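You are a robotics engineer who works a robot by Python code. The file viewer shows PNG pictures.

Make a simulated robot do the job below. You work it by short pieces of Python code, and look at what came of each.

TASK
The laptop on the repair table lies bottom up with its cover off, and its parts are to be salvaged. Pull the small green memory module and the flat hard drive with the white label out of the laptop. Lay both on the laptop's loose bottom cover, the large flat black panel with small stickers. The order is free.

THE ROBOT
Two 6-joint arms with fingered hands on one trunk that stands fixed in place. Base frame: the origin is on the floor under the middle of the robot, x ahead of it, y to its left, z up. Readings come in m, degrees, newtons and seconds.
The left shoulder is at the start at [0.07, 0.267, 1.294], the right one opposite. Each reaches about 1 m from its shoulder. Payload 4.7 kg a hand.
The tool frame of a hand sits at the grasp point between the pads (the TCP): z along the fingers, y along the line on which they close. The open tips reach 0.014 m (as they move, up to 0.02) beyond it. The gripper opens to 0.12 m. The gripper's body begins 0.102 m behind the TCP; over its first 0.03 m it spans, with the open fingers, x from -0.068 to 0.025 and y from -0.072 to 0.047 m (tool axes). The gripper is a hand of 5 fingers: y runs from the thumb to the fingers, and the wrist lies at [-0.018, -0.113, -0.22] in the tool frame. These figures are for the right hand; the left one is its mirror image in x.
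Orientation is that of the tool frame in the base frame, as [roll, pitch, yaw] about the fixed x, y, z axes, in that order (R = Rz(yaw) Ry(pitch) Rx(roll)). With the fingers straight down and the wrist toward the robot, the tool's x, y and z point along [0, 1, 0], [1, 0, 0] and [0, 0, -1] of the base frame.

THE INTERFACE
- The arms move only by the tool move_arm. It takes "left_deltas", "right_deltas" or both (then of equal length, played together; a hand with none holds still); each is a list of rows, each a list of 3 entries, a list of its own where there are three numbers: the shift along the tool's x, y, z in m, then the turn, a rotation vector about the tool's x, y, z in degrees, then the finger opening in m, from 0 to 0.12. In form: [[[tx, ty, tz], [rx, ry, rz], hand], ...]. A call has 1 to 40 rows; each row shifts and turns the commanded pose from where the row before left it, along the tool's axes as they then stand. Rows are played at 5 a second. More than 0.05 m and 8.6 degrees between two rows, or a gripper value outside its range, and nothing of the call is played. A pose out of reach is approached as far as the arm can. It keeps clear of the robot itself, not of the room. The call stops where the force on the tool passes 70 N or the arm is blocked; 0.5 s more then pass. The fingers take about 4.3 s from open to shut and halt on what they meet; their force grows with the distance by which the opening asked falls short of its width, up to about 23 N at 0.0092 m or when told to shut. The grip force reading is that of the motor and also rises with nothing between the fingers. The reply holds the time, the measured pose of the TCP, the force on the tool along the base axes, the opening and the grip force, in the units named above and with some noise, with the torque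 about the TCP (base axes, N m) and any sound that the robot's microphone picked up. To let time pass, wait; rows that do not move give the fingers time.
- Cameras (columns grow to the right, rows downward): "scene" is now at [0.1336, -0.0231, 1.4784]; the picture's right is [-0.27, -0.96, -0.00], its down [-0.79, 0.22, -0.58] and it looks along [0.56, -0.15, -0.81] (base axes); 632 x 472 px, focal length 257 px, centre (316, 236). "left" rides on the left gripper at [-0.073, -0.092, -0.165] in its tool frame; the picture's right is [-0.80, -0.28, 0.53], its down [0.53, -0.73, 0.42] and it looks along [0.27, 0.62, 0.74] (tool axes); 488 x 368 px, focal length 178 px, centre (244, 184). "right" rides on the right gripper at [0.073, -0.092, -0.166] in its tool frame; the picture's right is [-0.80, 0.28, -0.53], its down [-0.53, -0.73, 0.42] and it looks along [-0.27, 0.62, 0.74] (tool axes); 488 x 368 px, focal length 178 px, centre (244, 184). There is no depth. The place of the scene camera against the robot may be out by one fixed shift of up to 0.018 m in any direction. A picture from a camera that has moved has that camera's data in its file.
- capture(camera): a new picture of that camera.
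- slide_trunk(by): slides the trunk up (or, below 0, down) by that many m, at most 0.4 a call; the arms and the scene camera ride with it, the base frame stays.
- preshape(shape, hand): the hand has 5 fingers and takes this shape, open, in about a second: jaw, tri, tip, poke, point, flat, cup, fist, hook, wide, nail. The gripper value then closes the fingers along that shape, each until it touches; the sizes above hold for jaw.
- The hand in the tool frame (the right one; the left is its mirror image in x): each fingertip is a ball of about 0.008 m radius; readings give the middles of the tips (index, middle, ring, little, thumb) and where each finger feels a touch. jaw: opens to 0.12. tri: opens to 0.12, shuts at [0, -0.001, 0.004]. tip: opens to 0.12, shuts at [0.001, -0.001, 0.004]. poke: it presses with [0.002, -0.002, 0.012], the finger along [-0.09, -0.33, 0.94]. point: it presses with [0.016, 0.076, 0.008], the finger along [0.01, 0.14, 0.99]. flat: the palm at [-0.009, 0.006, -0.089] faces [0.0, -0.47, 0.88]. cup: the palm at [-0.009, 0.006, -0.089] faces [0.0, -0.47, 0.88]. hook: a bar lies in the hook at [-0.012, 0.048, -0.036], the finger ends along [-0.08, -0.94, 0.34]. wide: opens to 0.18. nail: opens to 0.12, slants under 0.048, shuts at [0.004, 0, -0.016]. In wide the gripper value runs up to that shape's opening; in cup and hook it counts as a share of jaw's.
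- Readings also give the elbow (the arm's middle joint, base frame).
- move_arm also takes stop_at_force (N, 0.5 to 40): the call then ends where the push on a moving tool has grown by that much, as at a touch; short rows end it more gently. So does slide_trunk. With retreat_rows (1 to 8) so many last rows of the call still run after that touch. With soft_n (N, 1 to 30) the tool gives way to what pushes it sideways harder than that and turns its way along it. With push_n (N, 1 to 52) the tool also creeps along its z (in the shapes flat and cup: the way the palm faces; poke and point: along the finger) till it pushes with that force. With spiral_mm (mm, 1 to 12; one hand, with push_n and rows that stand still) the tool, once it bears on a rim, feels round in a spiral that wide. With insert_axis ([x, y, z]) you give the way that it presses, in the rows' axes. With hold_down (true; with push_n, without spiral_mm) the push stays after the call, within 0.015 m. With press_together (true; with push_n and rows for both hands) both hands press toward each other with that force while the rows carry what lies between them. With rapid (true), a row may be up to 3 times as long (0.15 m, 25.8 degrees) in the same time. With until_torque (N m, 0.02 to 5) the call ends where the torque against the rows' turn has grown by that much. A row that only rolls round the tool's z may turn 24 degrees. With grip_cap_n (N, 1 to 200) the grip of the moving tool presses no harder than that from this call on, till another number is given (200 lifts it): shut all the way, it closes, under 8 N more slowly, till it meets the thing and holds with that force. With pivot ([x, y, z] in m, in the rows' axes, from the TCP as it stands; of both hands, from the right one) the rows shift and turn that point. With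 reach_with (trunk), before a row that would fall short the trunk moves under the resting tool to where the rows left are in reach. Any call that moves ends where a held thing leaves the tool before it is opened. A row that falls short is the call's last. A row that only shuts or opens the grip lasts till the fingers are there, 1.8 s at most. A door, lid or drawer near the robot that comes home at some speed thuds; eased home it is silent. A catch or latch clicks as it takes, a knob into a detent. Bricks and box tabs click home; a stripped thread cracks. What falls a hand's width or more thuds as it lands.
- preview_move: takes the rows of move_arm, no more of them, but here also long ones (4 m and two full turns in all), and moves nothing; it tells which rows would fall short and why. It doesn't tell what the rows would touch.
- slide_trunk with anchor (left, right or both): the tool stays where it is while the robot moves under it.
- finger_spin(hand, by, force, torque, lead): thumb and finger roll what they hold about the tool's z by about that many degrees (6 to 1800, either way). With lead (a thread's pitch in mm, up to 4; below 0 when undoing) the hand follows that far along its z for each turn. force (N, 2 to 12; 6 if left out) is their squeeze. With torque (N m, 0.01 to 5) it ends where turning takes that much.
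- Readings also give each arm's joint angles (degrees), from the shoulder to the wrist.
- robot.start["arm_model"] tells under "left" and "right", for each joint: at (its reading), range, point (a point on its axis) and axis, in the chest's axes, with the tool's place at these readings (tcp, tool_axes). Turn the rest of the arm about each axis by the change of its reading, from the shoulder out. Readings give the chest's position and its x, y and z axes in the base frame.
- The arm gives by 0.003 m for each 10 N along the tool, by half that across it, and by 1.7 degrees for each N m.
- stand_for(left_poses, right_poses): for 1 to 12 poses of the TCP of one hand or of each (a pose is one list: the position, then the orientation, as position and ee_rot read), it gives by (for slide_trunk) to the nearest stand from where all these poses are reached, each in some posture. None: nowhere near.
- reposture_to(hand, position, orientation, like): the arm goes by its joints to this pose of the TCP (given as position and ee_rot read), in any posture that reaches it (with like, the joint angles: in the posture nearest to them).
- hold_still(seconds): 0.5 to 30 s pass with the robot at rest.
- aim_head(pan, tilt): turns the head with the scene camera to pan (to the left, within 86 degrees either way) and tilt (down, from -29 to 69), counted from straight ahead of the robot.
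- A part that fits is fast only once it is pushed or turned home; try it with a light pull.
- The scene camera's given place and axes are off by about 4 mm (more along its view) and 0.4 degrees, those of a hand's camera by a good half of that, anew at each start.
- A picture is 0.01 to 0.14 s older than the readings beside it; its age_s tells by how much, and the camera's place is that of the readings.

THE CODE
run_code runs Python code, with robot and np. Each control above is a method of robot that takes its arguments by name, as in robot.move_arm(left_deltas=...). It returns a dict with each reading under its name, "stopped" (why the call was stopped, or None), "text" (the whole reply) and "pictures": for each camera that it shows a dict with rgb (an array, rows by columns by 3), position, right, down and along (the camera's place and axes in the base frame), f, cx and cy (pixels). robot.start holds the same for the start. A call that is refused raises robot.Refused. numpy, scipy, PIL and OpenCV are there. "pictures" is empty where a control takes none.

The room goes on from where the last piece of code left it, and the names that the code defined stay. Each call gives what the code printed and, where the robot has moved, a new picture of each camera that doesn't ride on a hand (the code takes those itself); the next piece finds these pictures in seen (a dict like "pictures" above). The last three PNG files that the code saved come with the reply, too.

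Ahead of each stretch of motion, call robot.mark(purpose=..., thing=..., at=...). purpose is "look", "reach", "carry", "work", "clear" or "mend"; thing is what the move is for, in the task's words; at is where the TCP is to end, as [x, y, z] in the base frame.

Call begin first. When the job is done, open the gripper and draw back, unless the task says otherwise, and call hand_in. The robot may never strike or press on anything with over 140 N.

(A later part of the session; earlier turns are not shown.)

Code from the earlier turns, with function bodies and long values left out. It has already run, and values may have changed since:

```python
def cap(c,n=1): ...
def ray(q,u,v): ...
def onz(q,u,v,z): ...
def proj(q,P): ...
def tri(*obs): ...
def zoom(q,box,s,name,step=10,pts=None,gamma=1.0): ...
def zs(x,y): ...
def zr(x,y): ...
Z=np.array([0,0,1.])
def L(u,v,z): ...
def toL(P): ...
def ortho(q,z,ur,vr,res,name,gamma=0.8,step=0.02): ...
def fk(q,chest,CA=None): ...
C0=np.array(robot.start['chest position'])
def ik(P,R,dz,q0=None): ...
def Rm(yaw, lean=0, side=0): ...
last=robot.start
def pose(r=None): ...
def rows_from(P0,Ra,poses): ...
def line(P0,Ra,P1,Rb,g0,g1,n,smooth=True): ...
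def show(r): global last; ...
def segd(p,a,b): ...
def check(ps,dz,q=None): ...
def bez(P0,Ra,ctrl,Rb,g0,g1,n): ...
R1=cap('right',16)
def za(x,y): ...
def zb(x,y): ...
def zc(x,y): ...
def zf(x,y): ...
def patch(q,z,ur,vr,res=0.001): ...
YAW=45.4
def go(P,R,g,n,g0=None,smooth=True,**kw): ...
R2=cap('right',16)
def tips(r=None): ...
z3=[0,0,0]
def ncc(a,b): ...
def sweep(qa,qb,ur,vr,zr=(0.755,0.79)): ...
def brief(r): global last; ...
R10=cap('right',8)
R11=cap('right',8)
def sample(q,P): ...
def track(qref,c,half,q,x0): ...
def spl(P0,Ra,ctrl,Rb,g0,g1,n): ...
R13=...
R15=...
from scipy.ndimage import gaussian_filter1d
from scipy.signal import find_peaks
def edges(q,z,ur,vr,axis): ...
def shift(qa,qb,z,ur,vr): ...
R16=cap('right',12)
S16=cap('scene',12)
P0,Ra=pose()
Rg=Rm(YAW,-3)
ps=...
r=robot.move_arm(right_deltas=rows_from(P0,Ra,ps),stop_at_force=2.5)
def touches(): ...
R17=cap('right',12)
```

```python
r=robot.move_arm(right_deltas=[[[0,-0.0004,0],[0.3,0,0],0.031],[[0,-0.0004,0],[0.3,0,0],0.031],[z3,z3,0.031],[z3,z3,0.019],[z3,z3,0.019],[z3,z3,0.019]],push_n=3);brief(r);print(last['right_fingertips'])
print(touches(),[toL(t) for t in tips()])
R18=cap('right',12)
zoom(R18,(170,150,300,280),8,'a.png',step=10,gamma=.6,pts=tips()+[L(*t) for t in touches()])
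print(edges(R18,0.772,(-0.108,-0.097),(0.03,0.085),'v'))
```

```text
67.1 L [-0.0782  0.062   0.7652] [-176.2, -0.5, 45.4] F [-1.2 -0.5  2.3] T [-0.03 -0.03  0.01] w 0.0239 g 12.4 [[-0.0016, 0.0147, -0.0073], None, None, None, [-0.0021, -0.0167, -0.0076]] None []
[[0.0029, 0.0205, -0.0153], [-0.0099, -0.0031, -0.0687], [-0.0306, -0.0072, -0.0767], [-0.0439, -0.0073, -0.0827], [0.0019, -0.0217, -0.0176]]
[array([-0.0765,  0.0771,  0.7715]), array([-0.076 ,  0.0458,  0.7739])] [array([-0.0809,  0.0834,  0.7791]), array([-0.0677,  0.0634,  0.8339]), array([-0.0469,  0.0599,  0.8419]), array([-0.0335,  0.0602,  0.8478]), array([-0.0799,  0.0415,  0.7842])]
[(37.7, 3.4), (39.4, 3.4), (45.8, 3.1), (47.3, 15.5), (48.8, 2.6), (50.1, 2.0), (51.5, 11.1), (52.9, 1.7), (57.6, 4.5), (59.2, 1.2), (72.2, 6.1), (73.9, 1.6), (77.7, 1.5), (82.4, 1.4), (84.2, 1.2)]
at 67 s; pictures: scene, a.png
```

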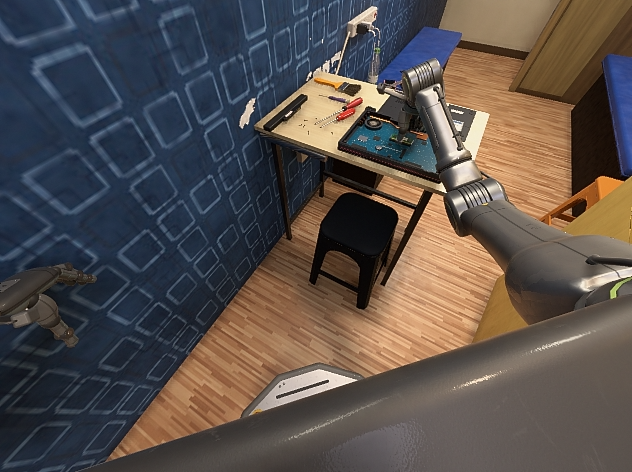

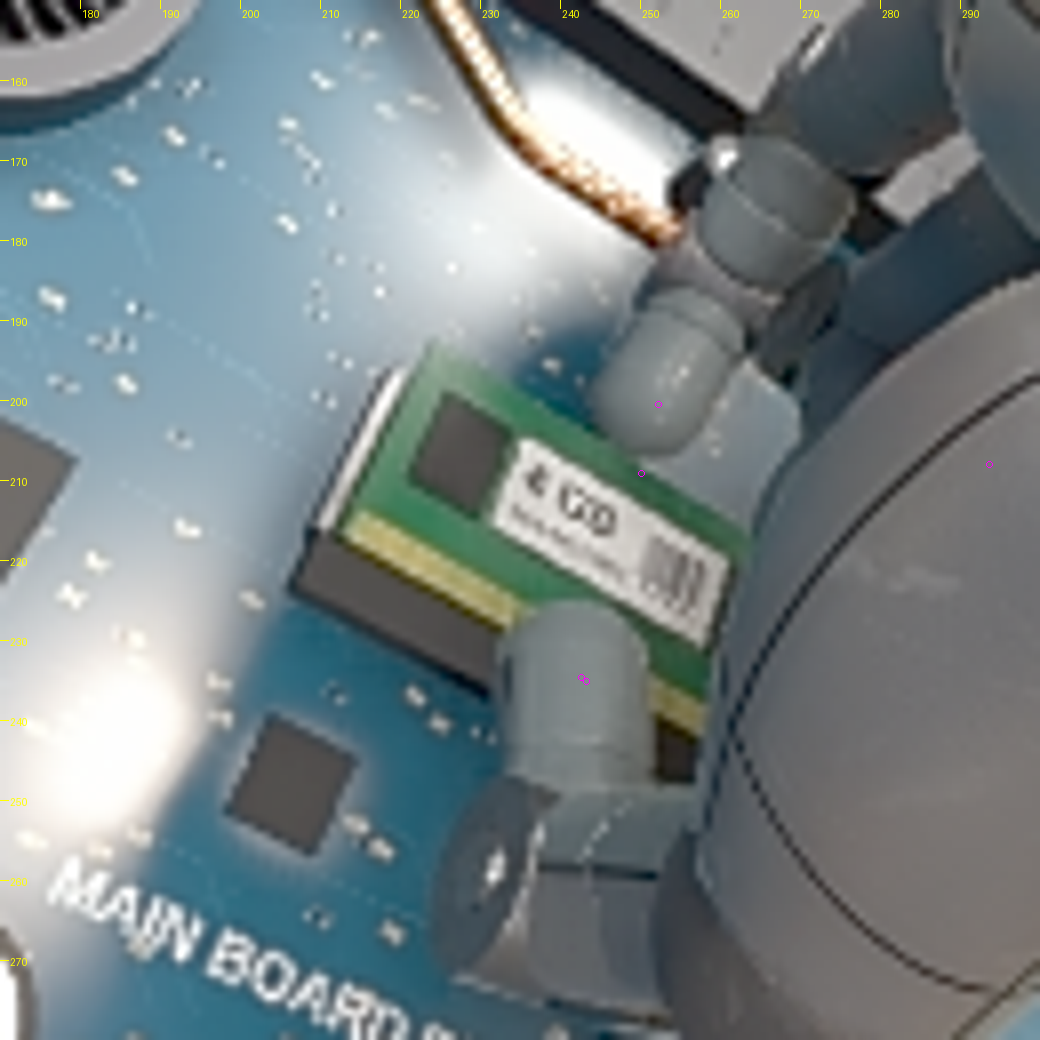

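```python
robot.mark(purpose='work',thing='memory module',at=L(-0.078,0.062,0.773).tolist())
P0,Ra=pose();up=(Ra.T@Z)
G=0.015
r=robot.move_arm(right_deltas=[[z3,z3,G]]+[[(up*0.001).tolist(),z3,G]]*7,stop_at_force=14);brief(r);print(last['right_fingertips'])
print(touches(),[toL(t) for t in tips()])
R19=cap('right',12)
zoom(R19,(170,150,300,280),8,'a.png',step=10,gamma=.6,pts=tips()+[L(*t) for t in touches()])
```

```text
69.1 L [-0.0777  0.0623  0.7691] [-176.2, -0.5, 45.4] F [0.3 0.3 0.2] T [-0.01  0.02  0.  ] w 0.0222 g 18.8 [[-0.0029, 0.0135, -0.0069], None, None, None, [-0.0025, -0.0168, -0.0063]] None ['heard: pop']
[[0.0034, 0.0199, -0.0148], [-0.0107, -0.0021, -0.0704], [-0.0307, -0.0052, -0.0773], [-0.0439, -0.0054, -0.0836], [0.0033, -0.0229, -0.0163]]
[array([-0.0747,  0.0762,  0.7751]), array([-0.0751,  0.046 ,  0.7765])] [array([-0.0809,  0.0831,  0.7826]), array([-0.0663,  0.0649,  0.8394]), array([-0.0463,  0.0623,  0.8463]), array([-0.033 ,  0.0625,  0.8525]), array([-0.0808,  0.0405,  0.7869])]
at 69 s; pictures: scene, a.png
```

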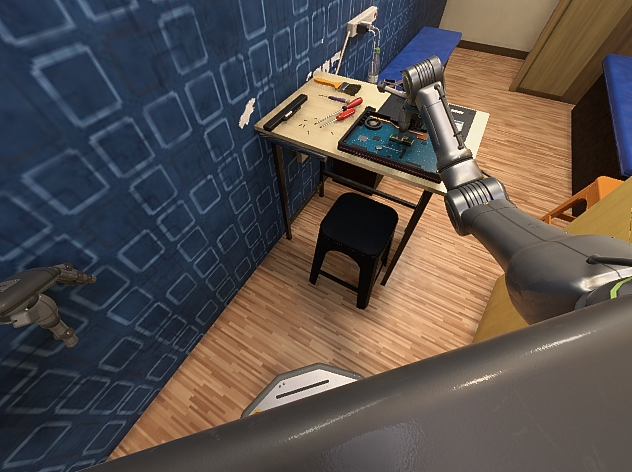

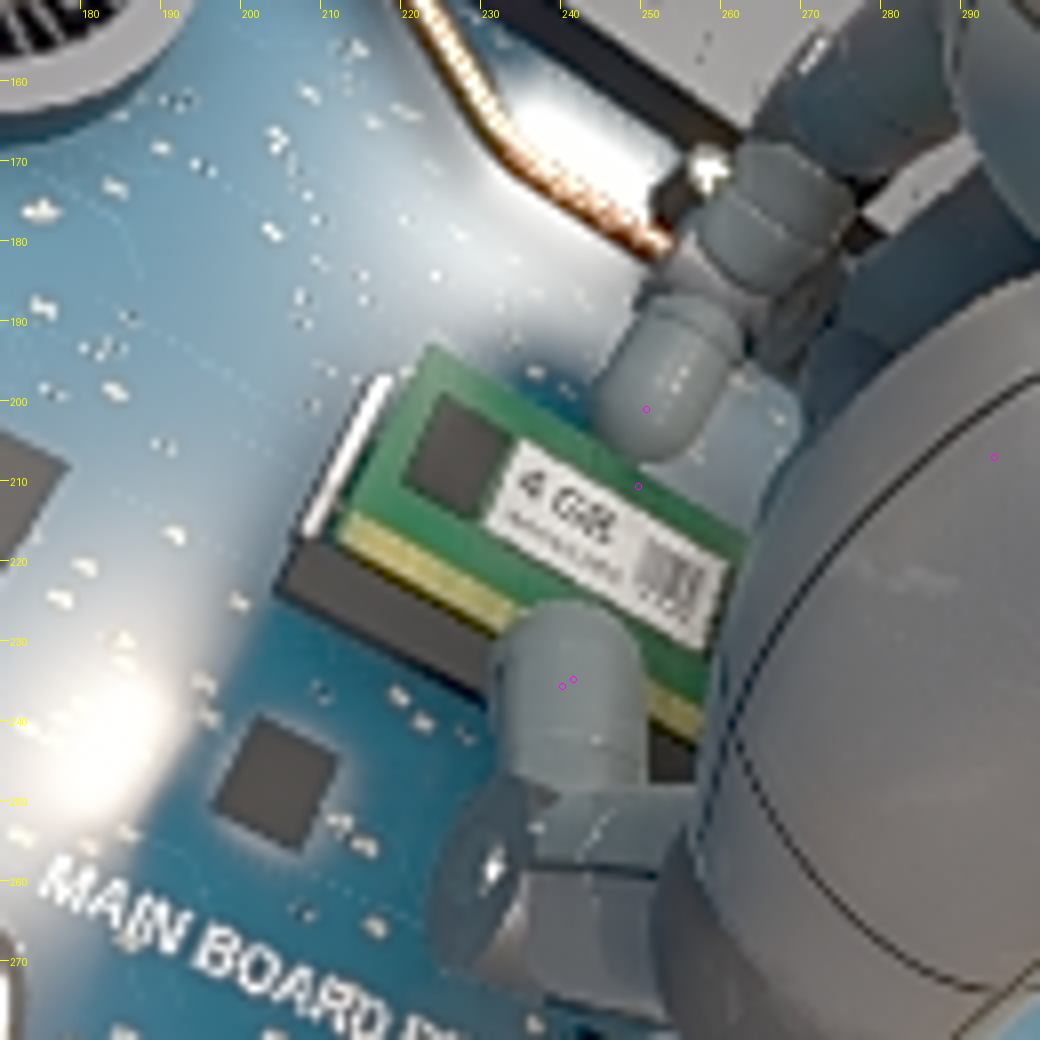

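```python
P,e=tri((R16,170+465/8,150+920/8),(S16,370+375/13+1.5,100+430/13));print('thumb knuckle',toL(P),e,'ball was at',[-0.0758,0.0341,0.8116])
print('rear block',toL(tri((R13,283/2.5,718/2.5),(R2,60+714/4,80+212/4))[0]),toL(tri((R13,229/2.5,753/2.5),(R1,543/2.5,399/2.5))[0]),toL(tri((R13,240/2.5,786/2.5),(R2,60+694/4,80+235/4))[0]))
for dz in [-0.2,-0.27,-0.33]:
  for yaw in [YAW,55]:
    for ln in [0,2,4,6]:
        q,e=ik(L(-0.064,0.229,0.747),Rm(yaw,ln),dz,last['right_joint angles']);print(dz,yaw,ln,q.round(0),round(e,1))
  q,e=ik(L(-0.075,0.1,0.80),Rm(YAW,0),dz,last['right_joint angles']);print('   mid',q.round(0),round(e,1),[toL(p).round(3) for p in fk(q,C0+[0,0,dz])[2][3:6]])
ortho(R13,0.772,(-0.16,0.14),(0.1,0.26),0.0003,'b.png',gamma=.6,step=.01)
```

```text
thumb knuckle [-0.0826  0.0084  0.8246] [array([ 2.8, -0.3]), array([-0.8,  0.3])] ball was at [-0.0758, 0.0341, 0.8116]
rear block [-0.0186  0.1532  0.7823] [-0.0264  0.1424  0.7762] [-0.0195  0.1372  0.779 ]
-0.2 45.4 0 [ 68.  35.   0.  10.   4. -48.  33.] 13.8
-0.2 45.4 2 [ 67.  35.   0.  10.   3. -47.  34.] 9.8
-0.2 45.4 4 [ 67.  34.   0.  10.   1. -46.  35.] 5.9
-0.2 45.4 6 [ 67.  34.   0.  10.  -1. -45.  36.] 2.0
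-0.2 55 0 [ 67.  36.   0.  10.  12. -45.  19.] 12.2
-0.2 55 2 [ 67.  36.   0.  10.  12. -44.  19.] 7.9
-0.2 55 4 [ 67.  36.   0.  10.  11. -43.  20.] 3.6
-0.2 55 6 [ 64.  36.   0.  15.  10. -45.  21.] 0.0
   mid [ 47.  33.   0.  69.   5. -90.  41.] 0.0 [array([ 0.153, -0.231,  0.893]), array([ 0.087, -0.147,  0.917]), array([-0.057, -0.013,  1.02 ])]
-0.27 45.4 0 [ 73.  37.   0.  10.   4. -54.  30.] 7.0
-0.27 45.4 2 [ 73.  37.   0.  10.   3. -54.  31.] 2.8
-0.27 45.4 4 [ 69.  36.   0.  18.   3. -57.  32.] 0.0
-0.27 45.4 6 [ 65.  36.   0.  27.   2. -60.  34.] 0.0
-0.27 55 0 [ 72.  38.   0.  10.  12. -52.  17.] 5.4
-0.27 55 2 [ 72.  38.   0.  10.  12. -51.  17.] 0.9
-0.27 55 4 [ 66.  38.   0.  23.  12. -57.  20.] 0.0
-0.27 55 6 [ 62.  38.   0.  30.  11. -59.  22.] 0.0
   mid [ 52.  36.   0.  71.   7. -97.  39.] 0.0 [array([ 0.146, -0.214,  0.86 ]), array([ 0.081, -0.134,  0.896]), array([-0.057, -0.013,  1.02 ])]
-0.33 45.4 0 [ 77.  38.   0.  10.   4. -59.  28.] 4.6
-0.33 45.4 2 [ 77.  38.   0.  10.   3. -59.  29.] 0.3
-0.33 45.4 4 [ 70.  38.   0.  25.   4. -65.  30.] 0.0
-0.33 45.4 6 [ 67.  38.   0.  31.   3. -67.  32.] 0.0
-0.33 55 0 [ 77.  40.   0.  10.  12. -57.  15.] 3.1
-0.33 55 2 [ 72.  40.   0.  19.  12. -61.  17.] 0.0
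-0.33 55 4 [ 68.  40.   0.  28.  12. -64.  19.] 0.0
-0.33 55 6 [ 65.  40.   0.  34.  12. -65.  21.] 0.0
   mid [  57.   38.    0.   71.    8. -102.   37.] 0.0 [array([ 0.137, -0.201,  0.836]), array([ 0.075, -0.124,  0.881]), array([-0.057, -0.013,  1.02 ])]
at 69 s; pictures: b.png
```

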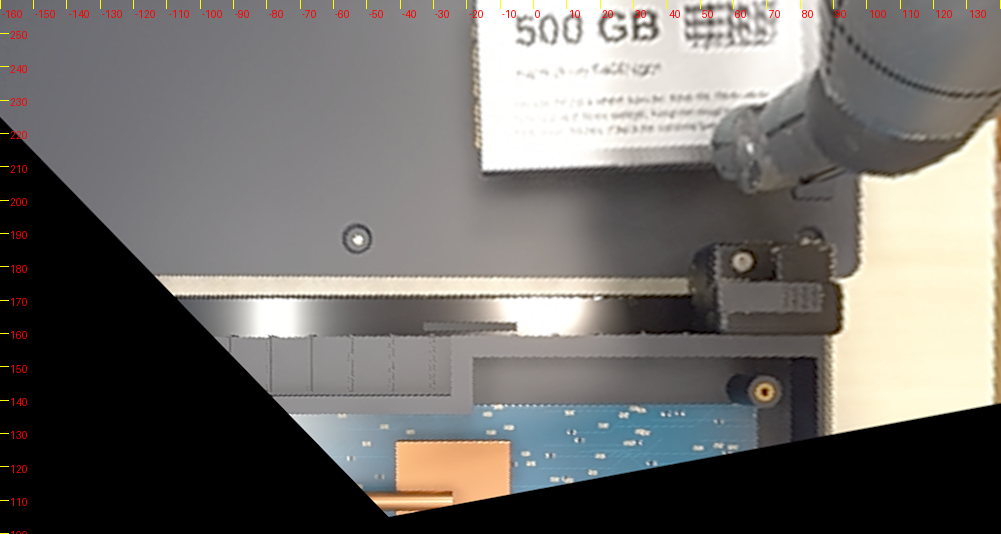

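```python
for dz in [-0.32,-0.35]:
  for ln in [2,3,4]:
    q,e=ik(L(-0.062,0.234,0.746),Rm(54,ln),dz,last['right_joint angles']);print(dz,ln,q.round(0),round(e,1))
P0,Ra=pose()
ps=spl(P0,Ra,[L(-0.0777,0.0623,0.803),L(-0.073,0.12,0.803),L(-0.066,0.195,0.803)],Rm(52,1.5),G,G,15)
rows=rows_from(P0,Ra,ps)
t=robot.preview_move(right_deltas=rows)['text'];print(t)
if t.startswith('every'):
    robot.mark(purpose='carry',thing='memory module',at=L(-0.062,0.234,0.747).tolist())
    r=robot.move_arm(right_deltas=rows);brief(r)
    if not r['stopped']:
        r=robot.slide_trunk(by=-0.125,anchor='right');show(r)
    R20=cap('right',8)
    zoom(R20,(100,100,340,340),4.5,'a.png',step=20,gamma=.7)
    ortho(R20,0.759,(-0.16,0.14),(0.1,0.36),0.0003,'b.png')
```

```text
-0.32 2 [ 76.  39.   0.  10.  11. -55.  17.] 1.3
-0.32 3 [ 72.  39.   0.  17.  11. -58.  18.] 0.0
-0.32 4 [ 69.  40.   0.  23.  11. -61.  20.] 0.0
-0.35 2 [ 78.  40.   0.  10.  10. -57.  16.] 0.9
-0.35 3 [ 74.  40.   0.  19.  11. -61.  18.] 0.0
-0.35 4 [ 71.  40.   0.  24.  11. -63.  19.] 0.0
every row is in reach
right fingertips at the last pose, as now bent (base frame): [[0.884, -0.605, 0.819], [0.857, -0.601, 0.874], [0.842, -0.615, 0.882], [0.833, -0.625, 0.888], [0.851, -0.58, 0.819]]
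72.5 L [-0.0655  0.1947  0.8037] [178.4, -0.1, 51.8] F [ 0.4 -0.1 -0.1] T [ 0.02 -0.01  0.01] w 0.0223 g 17.7 [[-0.0013, 0.014, -0.0073], None, None, None, [-0.002, -0.016, -0.0065]] None []
clock: 74.8
right_position: [0.8662, -0.5961, 0.8039]
right_ee_rot: [178.4, -0.1, 51.8]
right_ft_force: [0.0, -0.3, -0.7]
right_torque: [0.02, 0.01, 0.01]
right_gripper_width: 0.0217
right_grip_force: 16.9
right_shape: nail
right_fingertips: [[0.0034, 0.0199, -0.0148], [-0.0107, -0.0021, -0.0704], [-0.0307, -0.0052, -0.0773], [-0.0439, -0.0054, -0.0836], [0.0033, -0.0229, -0.0163]]
right_touch: [[-0.0017, 0.0145, -0.0069], -, -, -, [-0.0017, -0.0158, -0.0074]]
right_joint angles: [65.9, 40.9, 0.0, 44.3, 11.5, -80.9, 25.1]
right_elbow: [0.46, -0.4675, 0.9071]
trunk travel left (down, up): [-0.446, 0.494]
chest position: [0.0029, 0.0013, 0.9682]
L: [-0.0655  0.1947  0.8039] F uvz [ 0.2  0.2 -0.7]
at 75 s; pictures: scene, a.png, b.png
```

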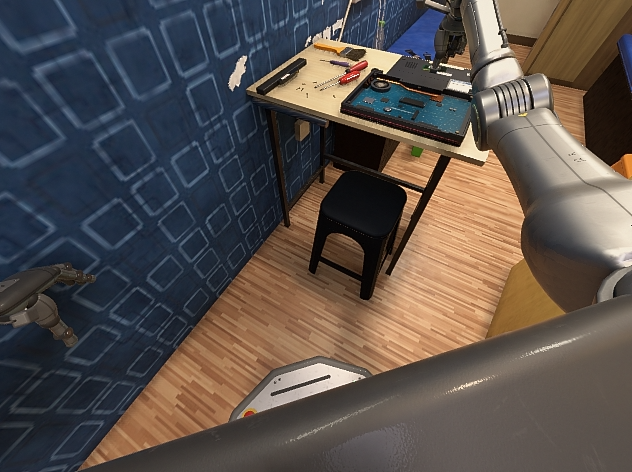

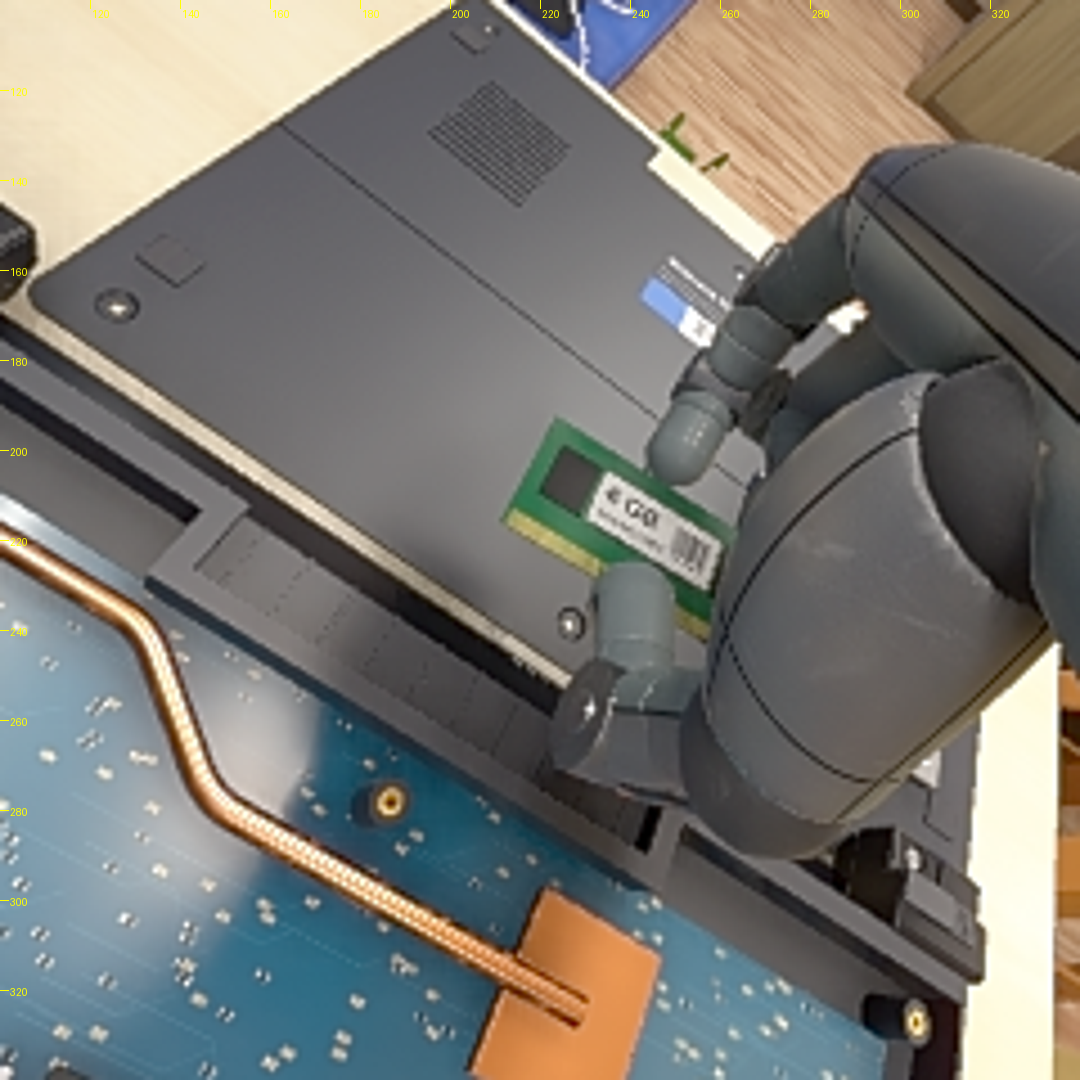

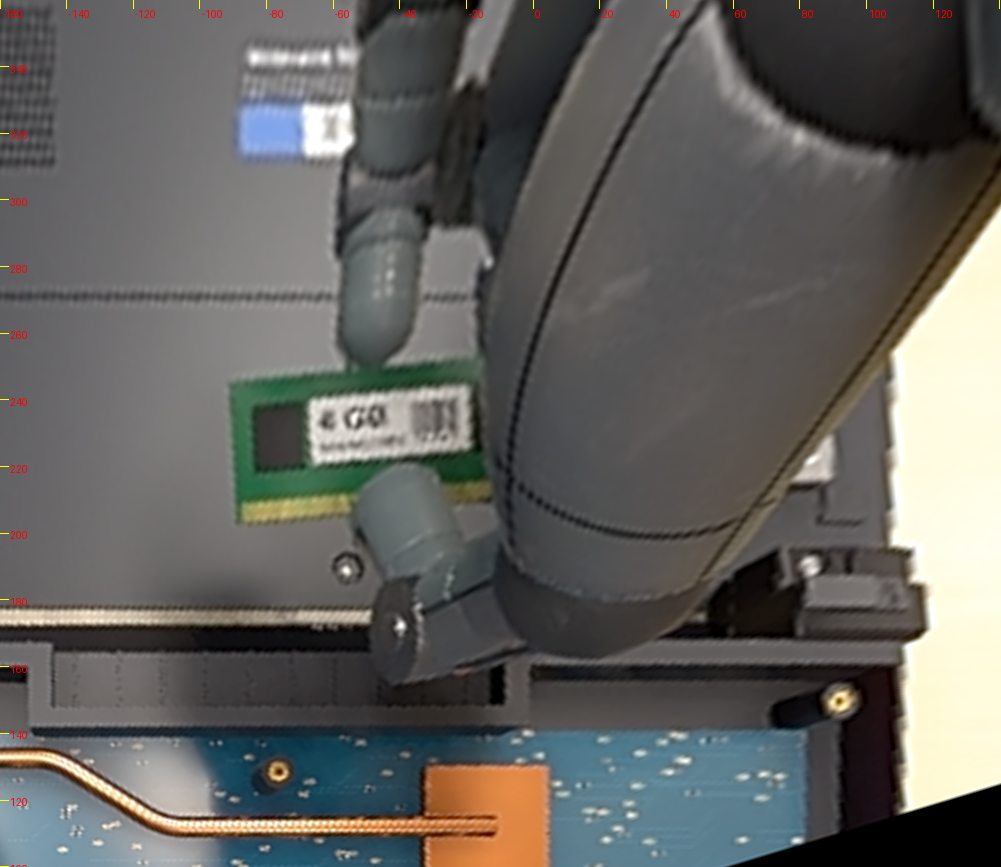

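```python
P0,Ra=pose();Rp=Rm(53,3.0)
ps=spl(P0,Ra,[L(-0.064,0.231,0.797),L(-0.064,0.231,0.757)],Rp,G,G,9)
rows=rows_from(P0,Ra,ps);dn=[[(Rp.T@(-Z)*0.001).tolist(),z3,G]]*14
t=robot.preview_move(right_deltas=rows+dn)['text'];print(t)
if t.startswith('every'):
    r=robot.move_arm(right_deltas=rows);brief(r)
    r=robot.move_arm(right_deltas=dn,stop_at_force=2);brief(r)
    print(touches(),last['right_joint angles'])
    R21=cap('right',8);S21=cap('scene',8)
    zoom(R21,(140,130,340,330),5,'a.png',step=20,gamma=.7)
    zoom(S21,(390,40,490,120),10,'b.png',step=10,gamma=.7)
    print(track(R17,(-0.088,0.064,0.773),(0.022,0.010),R21,[14,168,-18,7,0,7.5]))
```

```text
every row is in reach
right fingertips at the last pose, as now bent (base frame): [[0.908, -0.631, 0.758], [0.88, -0.626, 0.813], [0.865, -0.64, 0.821], [0.856, -0.651, 0.827], [0.874, -0.606, 0.758]]
77.7 L [-0.0651  0.231   0.7567] [176.8, 0.3, 53.0] F [-0.5  0.2 -0.2] T [ 0.01 -0.02  0.01] w 0.0217 g 16.8 [[-0.0019, 0.0135, -0.0066], None, None, None, [-0.0021, -0.0159, -0.0067]] None []
80.3 L [-0.0647  0.2305  0.7492] [177.0, 0.0, 52.9] F [-0.2  0.6  1.4] T [-0.02  0.04 -0.07] w 0.0217 g 17.6 [[-0.001, 0.0153, -0.0072], None, None, None, [-0.0031, -0.0143, -0.0072]] stopped in row 11 (right hand): the force on the tool changed by as much as was asked; the commanded pose now lies on the row's line, as far along as the tool got []
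[array([-0.0657,  0.2454,  0.7572]), array([-0.0597,  0.2163,  0.7556])] [68.9, 39.6, 0.0, 26.8, 10.6, -64.8, 21.4]
(array([ 15. , 167.4, -20.5,   2.5,   0.2,   8.9]), np.float64(0.95))
at 80 s; pictures: scene, a.png, b.png
```

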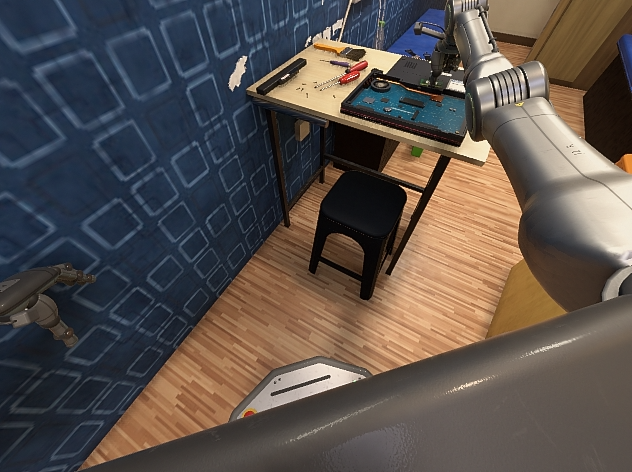

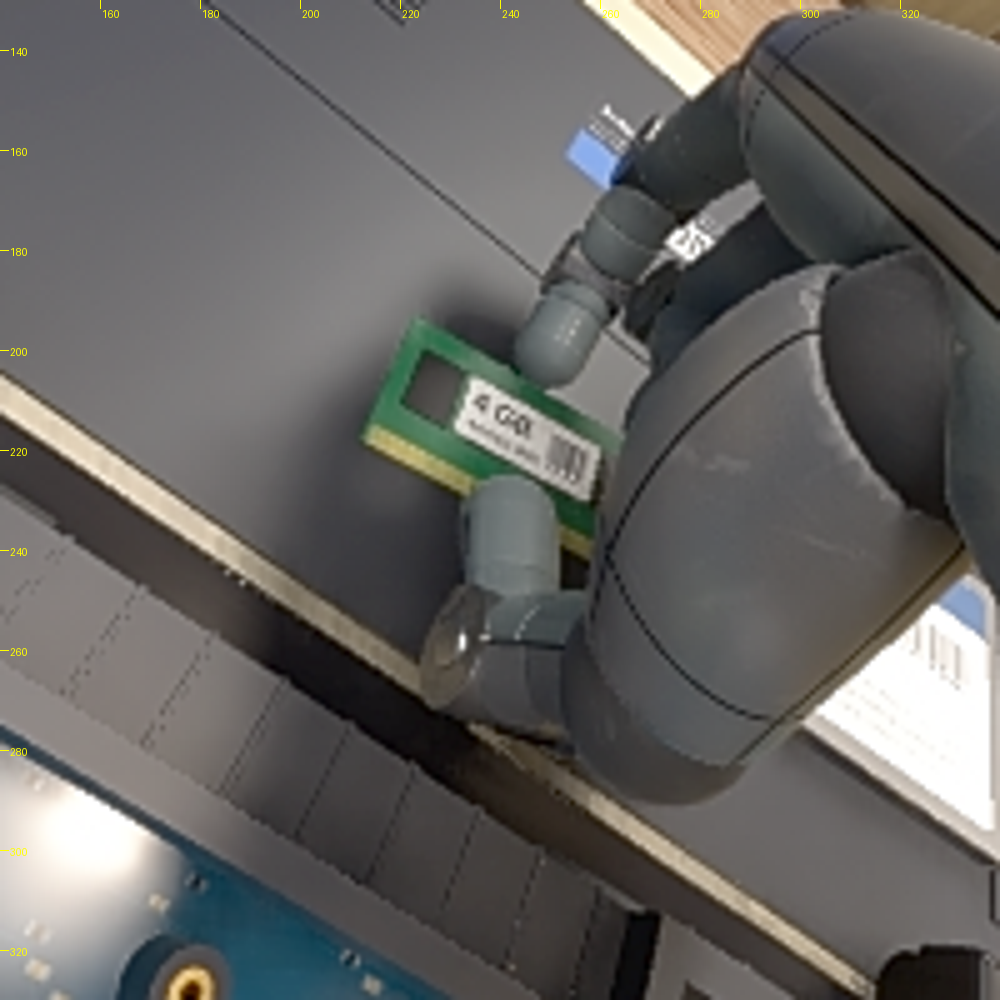

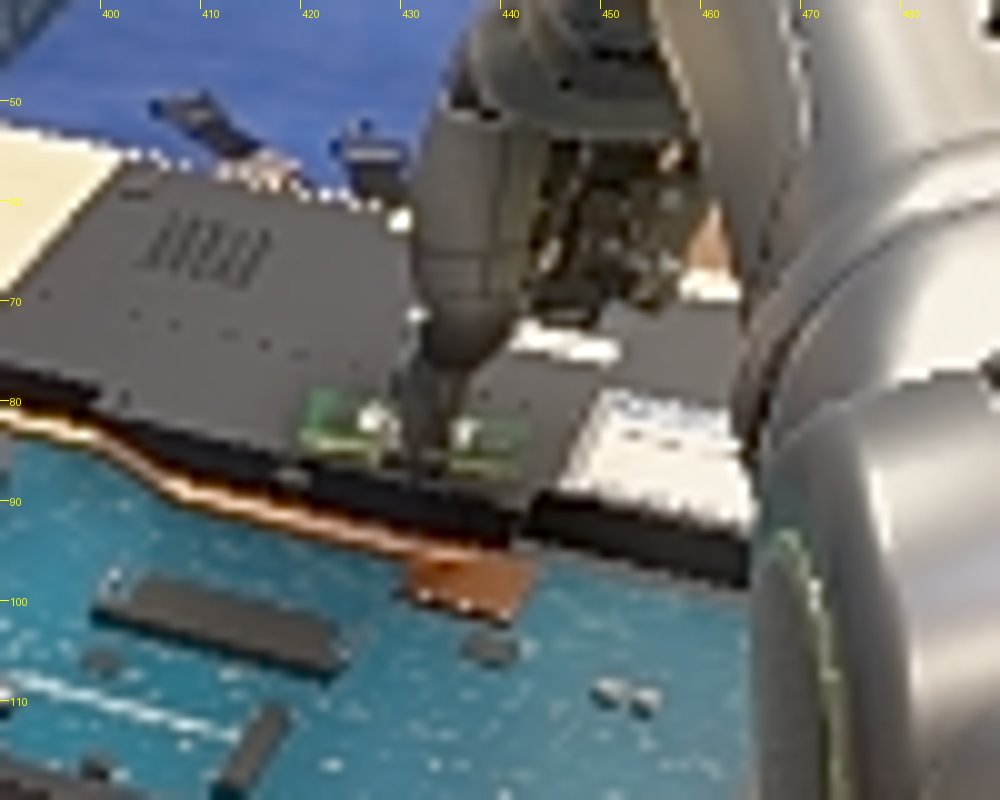

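```python
E=L(0.08,0.12,0.875)
robot.mark(purpose='clear',thing='memory module',at=E.tolist())
r=robot.move_arm(right_deltas=[[z3,z3,0.032]]);brief(r)
P0,Ra=pose()
ps=spl(P0,Ra,[L(-0.0645,0.230,0.82),L(-0.01,0.19,0.865),E],Rm(46,6),0.032,0.032,16)
ps=[(P,R,0.032 if i<4 else 0.032+(0.10-0.032)*(i-3)/12) for i,(P,R,g) in enumerate(ps)]
print([toL(p[0]).round(3).tolist() for p in ps])
rows=rows_from(P0,Ra,ps)
t=robot.preview_move(right_deltas=rows)['text'];print(t)
if t.startswith('every') and r['right_grip_force']<1.5:
    r=robot.move_arm(right_deltas=rows);show(r)
R22=cap('right',8);S22=cap('scene',8)
zoom(R22,(0,0,488,368),2.5,'a.png',step=20,gamma=.8)
zoom(S22,(240,25,500,175),4.5,'b.png',step=20,gamma=.8)
ortho(R22,0.755,(-0.26,0.16),(0.0,0.45),0.0005,'c.png',gamma=.7)
```

```text
81.8 L [-0.0645  0.2306  0.7491] [177.0, 0.0, 52.9] F [0.2 0.1 0.4] T [0.   0.   0.02] w 0.032 g 0.1 None None []
[[-0.064, 0.231, 0.752], [-0.064, 0.23, 0.759], [-0.064, 0.23, 0.771], [-0.062, 0.229, 0.786], [-0.058, 0.226, 0.805], [-0.051, 0.22, 0.825], [-0.038, 0.21, 0.842], [-0.02, 0.197, 0.853], [-0.001, 0.182, 0.86], [0.018, 0.168, 0.865], [0.035, 0.155, 0.869], [0.051, 0.143, 0.871], [0.063, 0.133, 0.873], [0.072, 0.126, 0.874], [0.078, 0.122, 0.875], [0.08, 0.12, 0.875]]
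every row is in reach
right fingertips at the last pose, as now bent (base frame): [[0.73, -0.662, 0.891], [0.697, -0.648, 0.932], [0.679, -0.659, 0.942], [0.668, -0.666, 0.948], [0.692, -0.627, 0.888]]
clock: 86.3
right_position: [0.7106, -0.6487, 0.8739]
right_ee_rot: [174.0, 0.1, 46.5]
right_ft_force: [-1.1, 0.1, 0.7]
right_torque: [-0.03, 0.04, -0.04]
right_gripper_width: 0.0977
right_grip_force: 0.0
right_shape: nail
right_fingertips: [[-0.0005, 0.0585, 0.0051], [-0.0103, -0.0045, -0.0552], [-0.0302, -0.0083, -0.0652], [-0.0427, -0.0097, -0.0751], [-0.0001, -0.06, 0.0028]]
right_joint angles: [47.6, 58.2, 0.0, 85.1, 26.3, -102.1, 38.3]
right_elbow: [0.3476, -0.5884, 0.8728]
right joints allow a turn about the tool's z of: [30.0, -110.0]
trunk travel left (down, up): [-0.446, 0.494]
chest position: [0.004, -0.0006, 0.9692]
L: [0.0812 0.1209 0.8739] F uvz [ 0.7 -0.9  0.7]
at 86 s; pictures: scene, a.png, b.png, c.png
```

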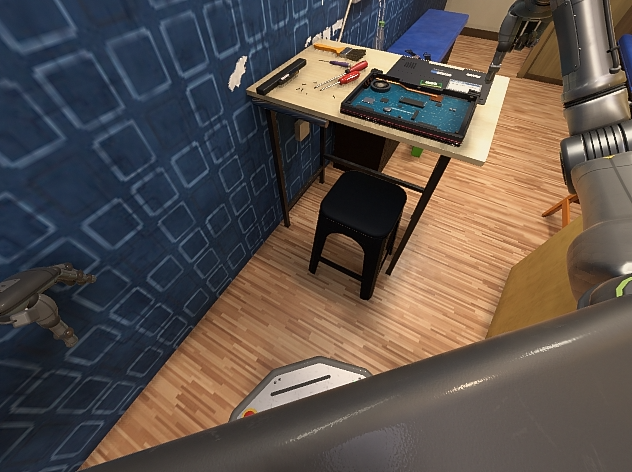

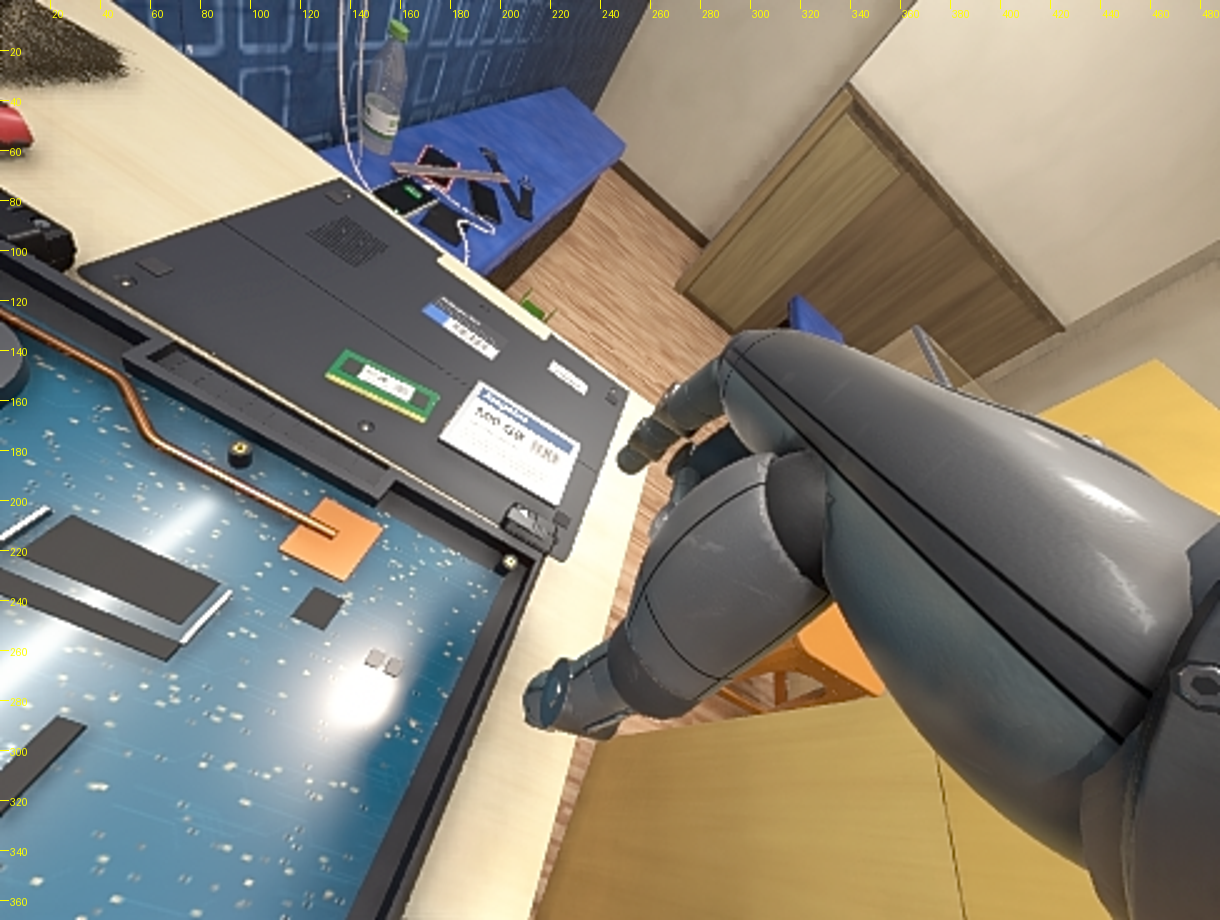

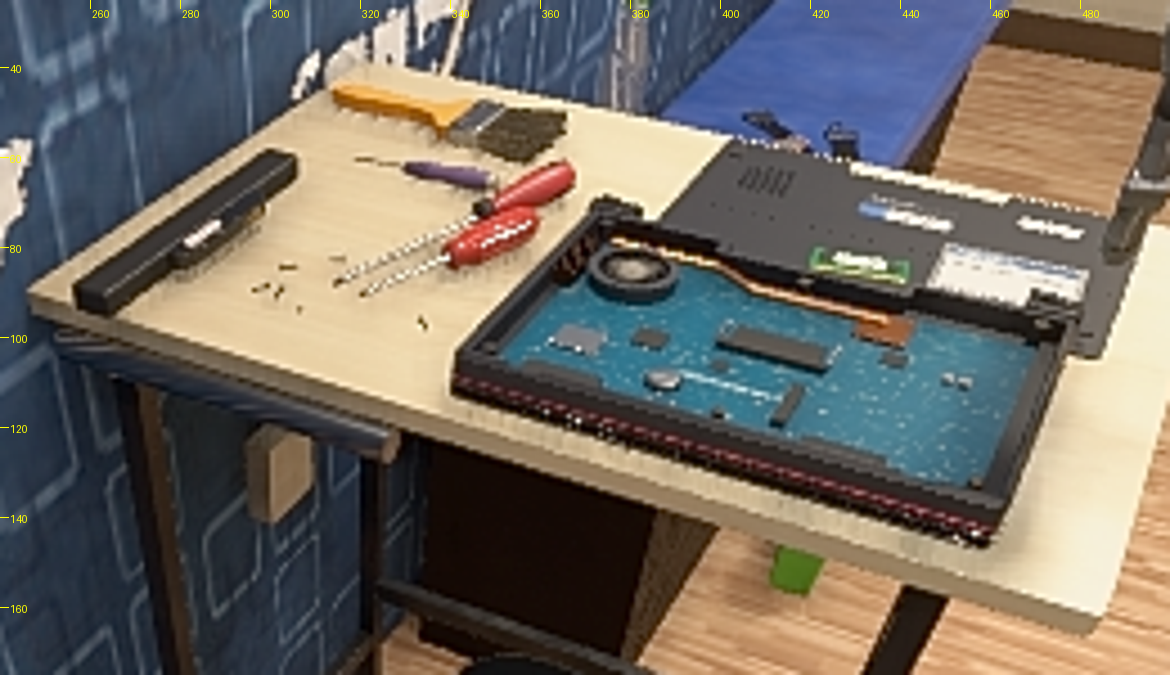

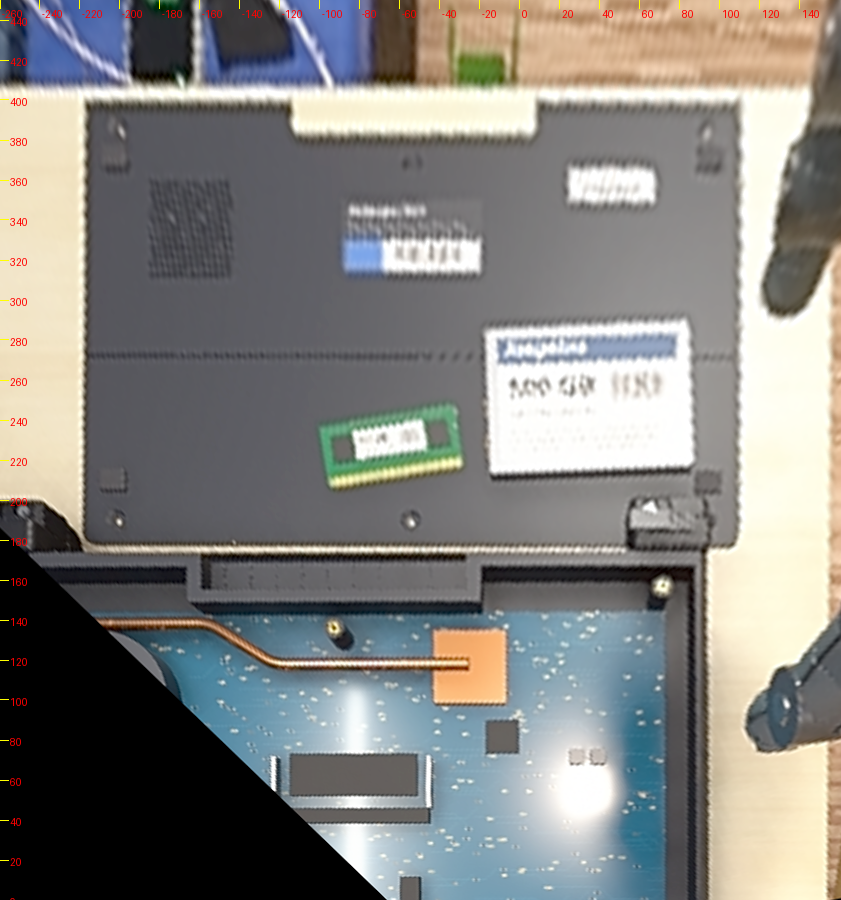

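Request:
hand_in()

```text
Handed in.
```

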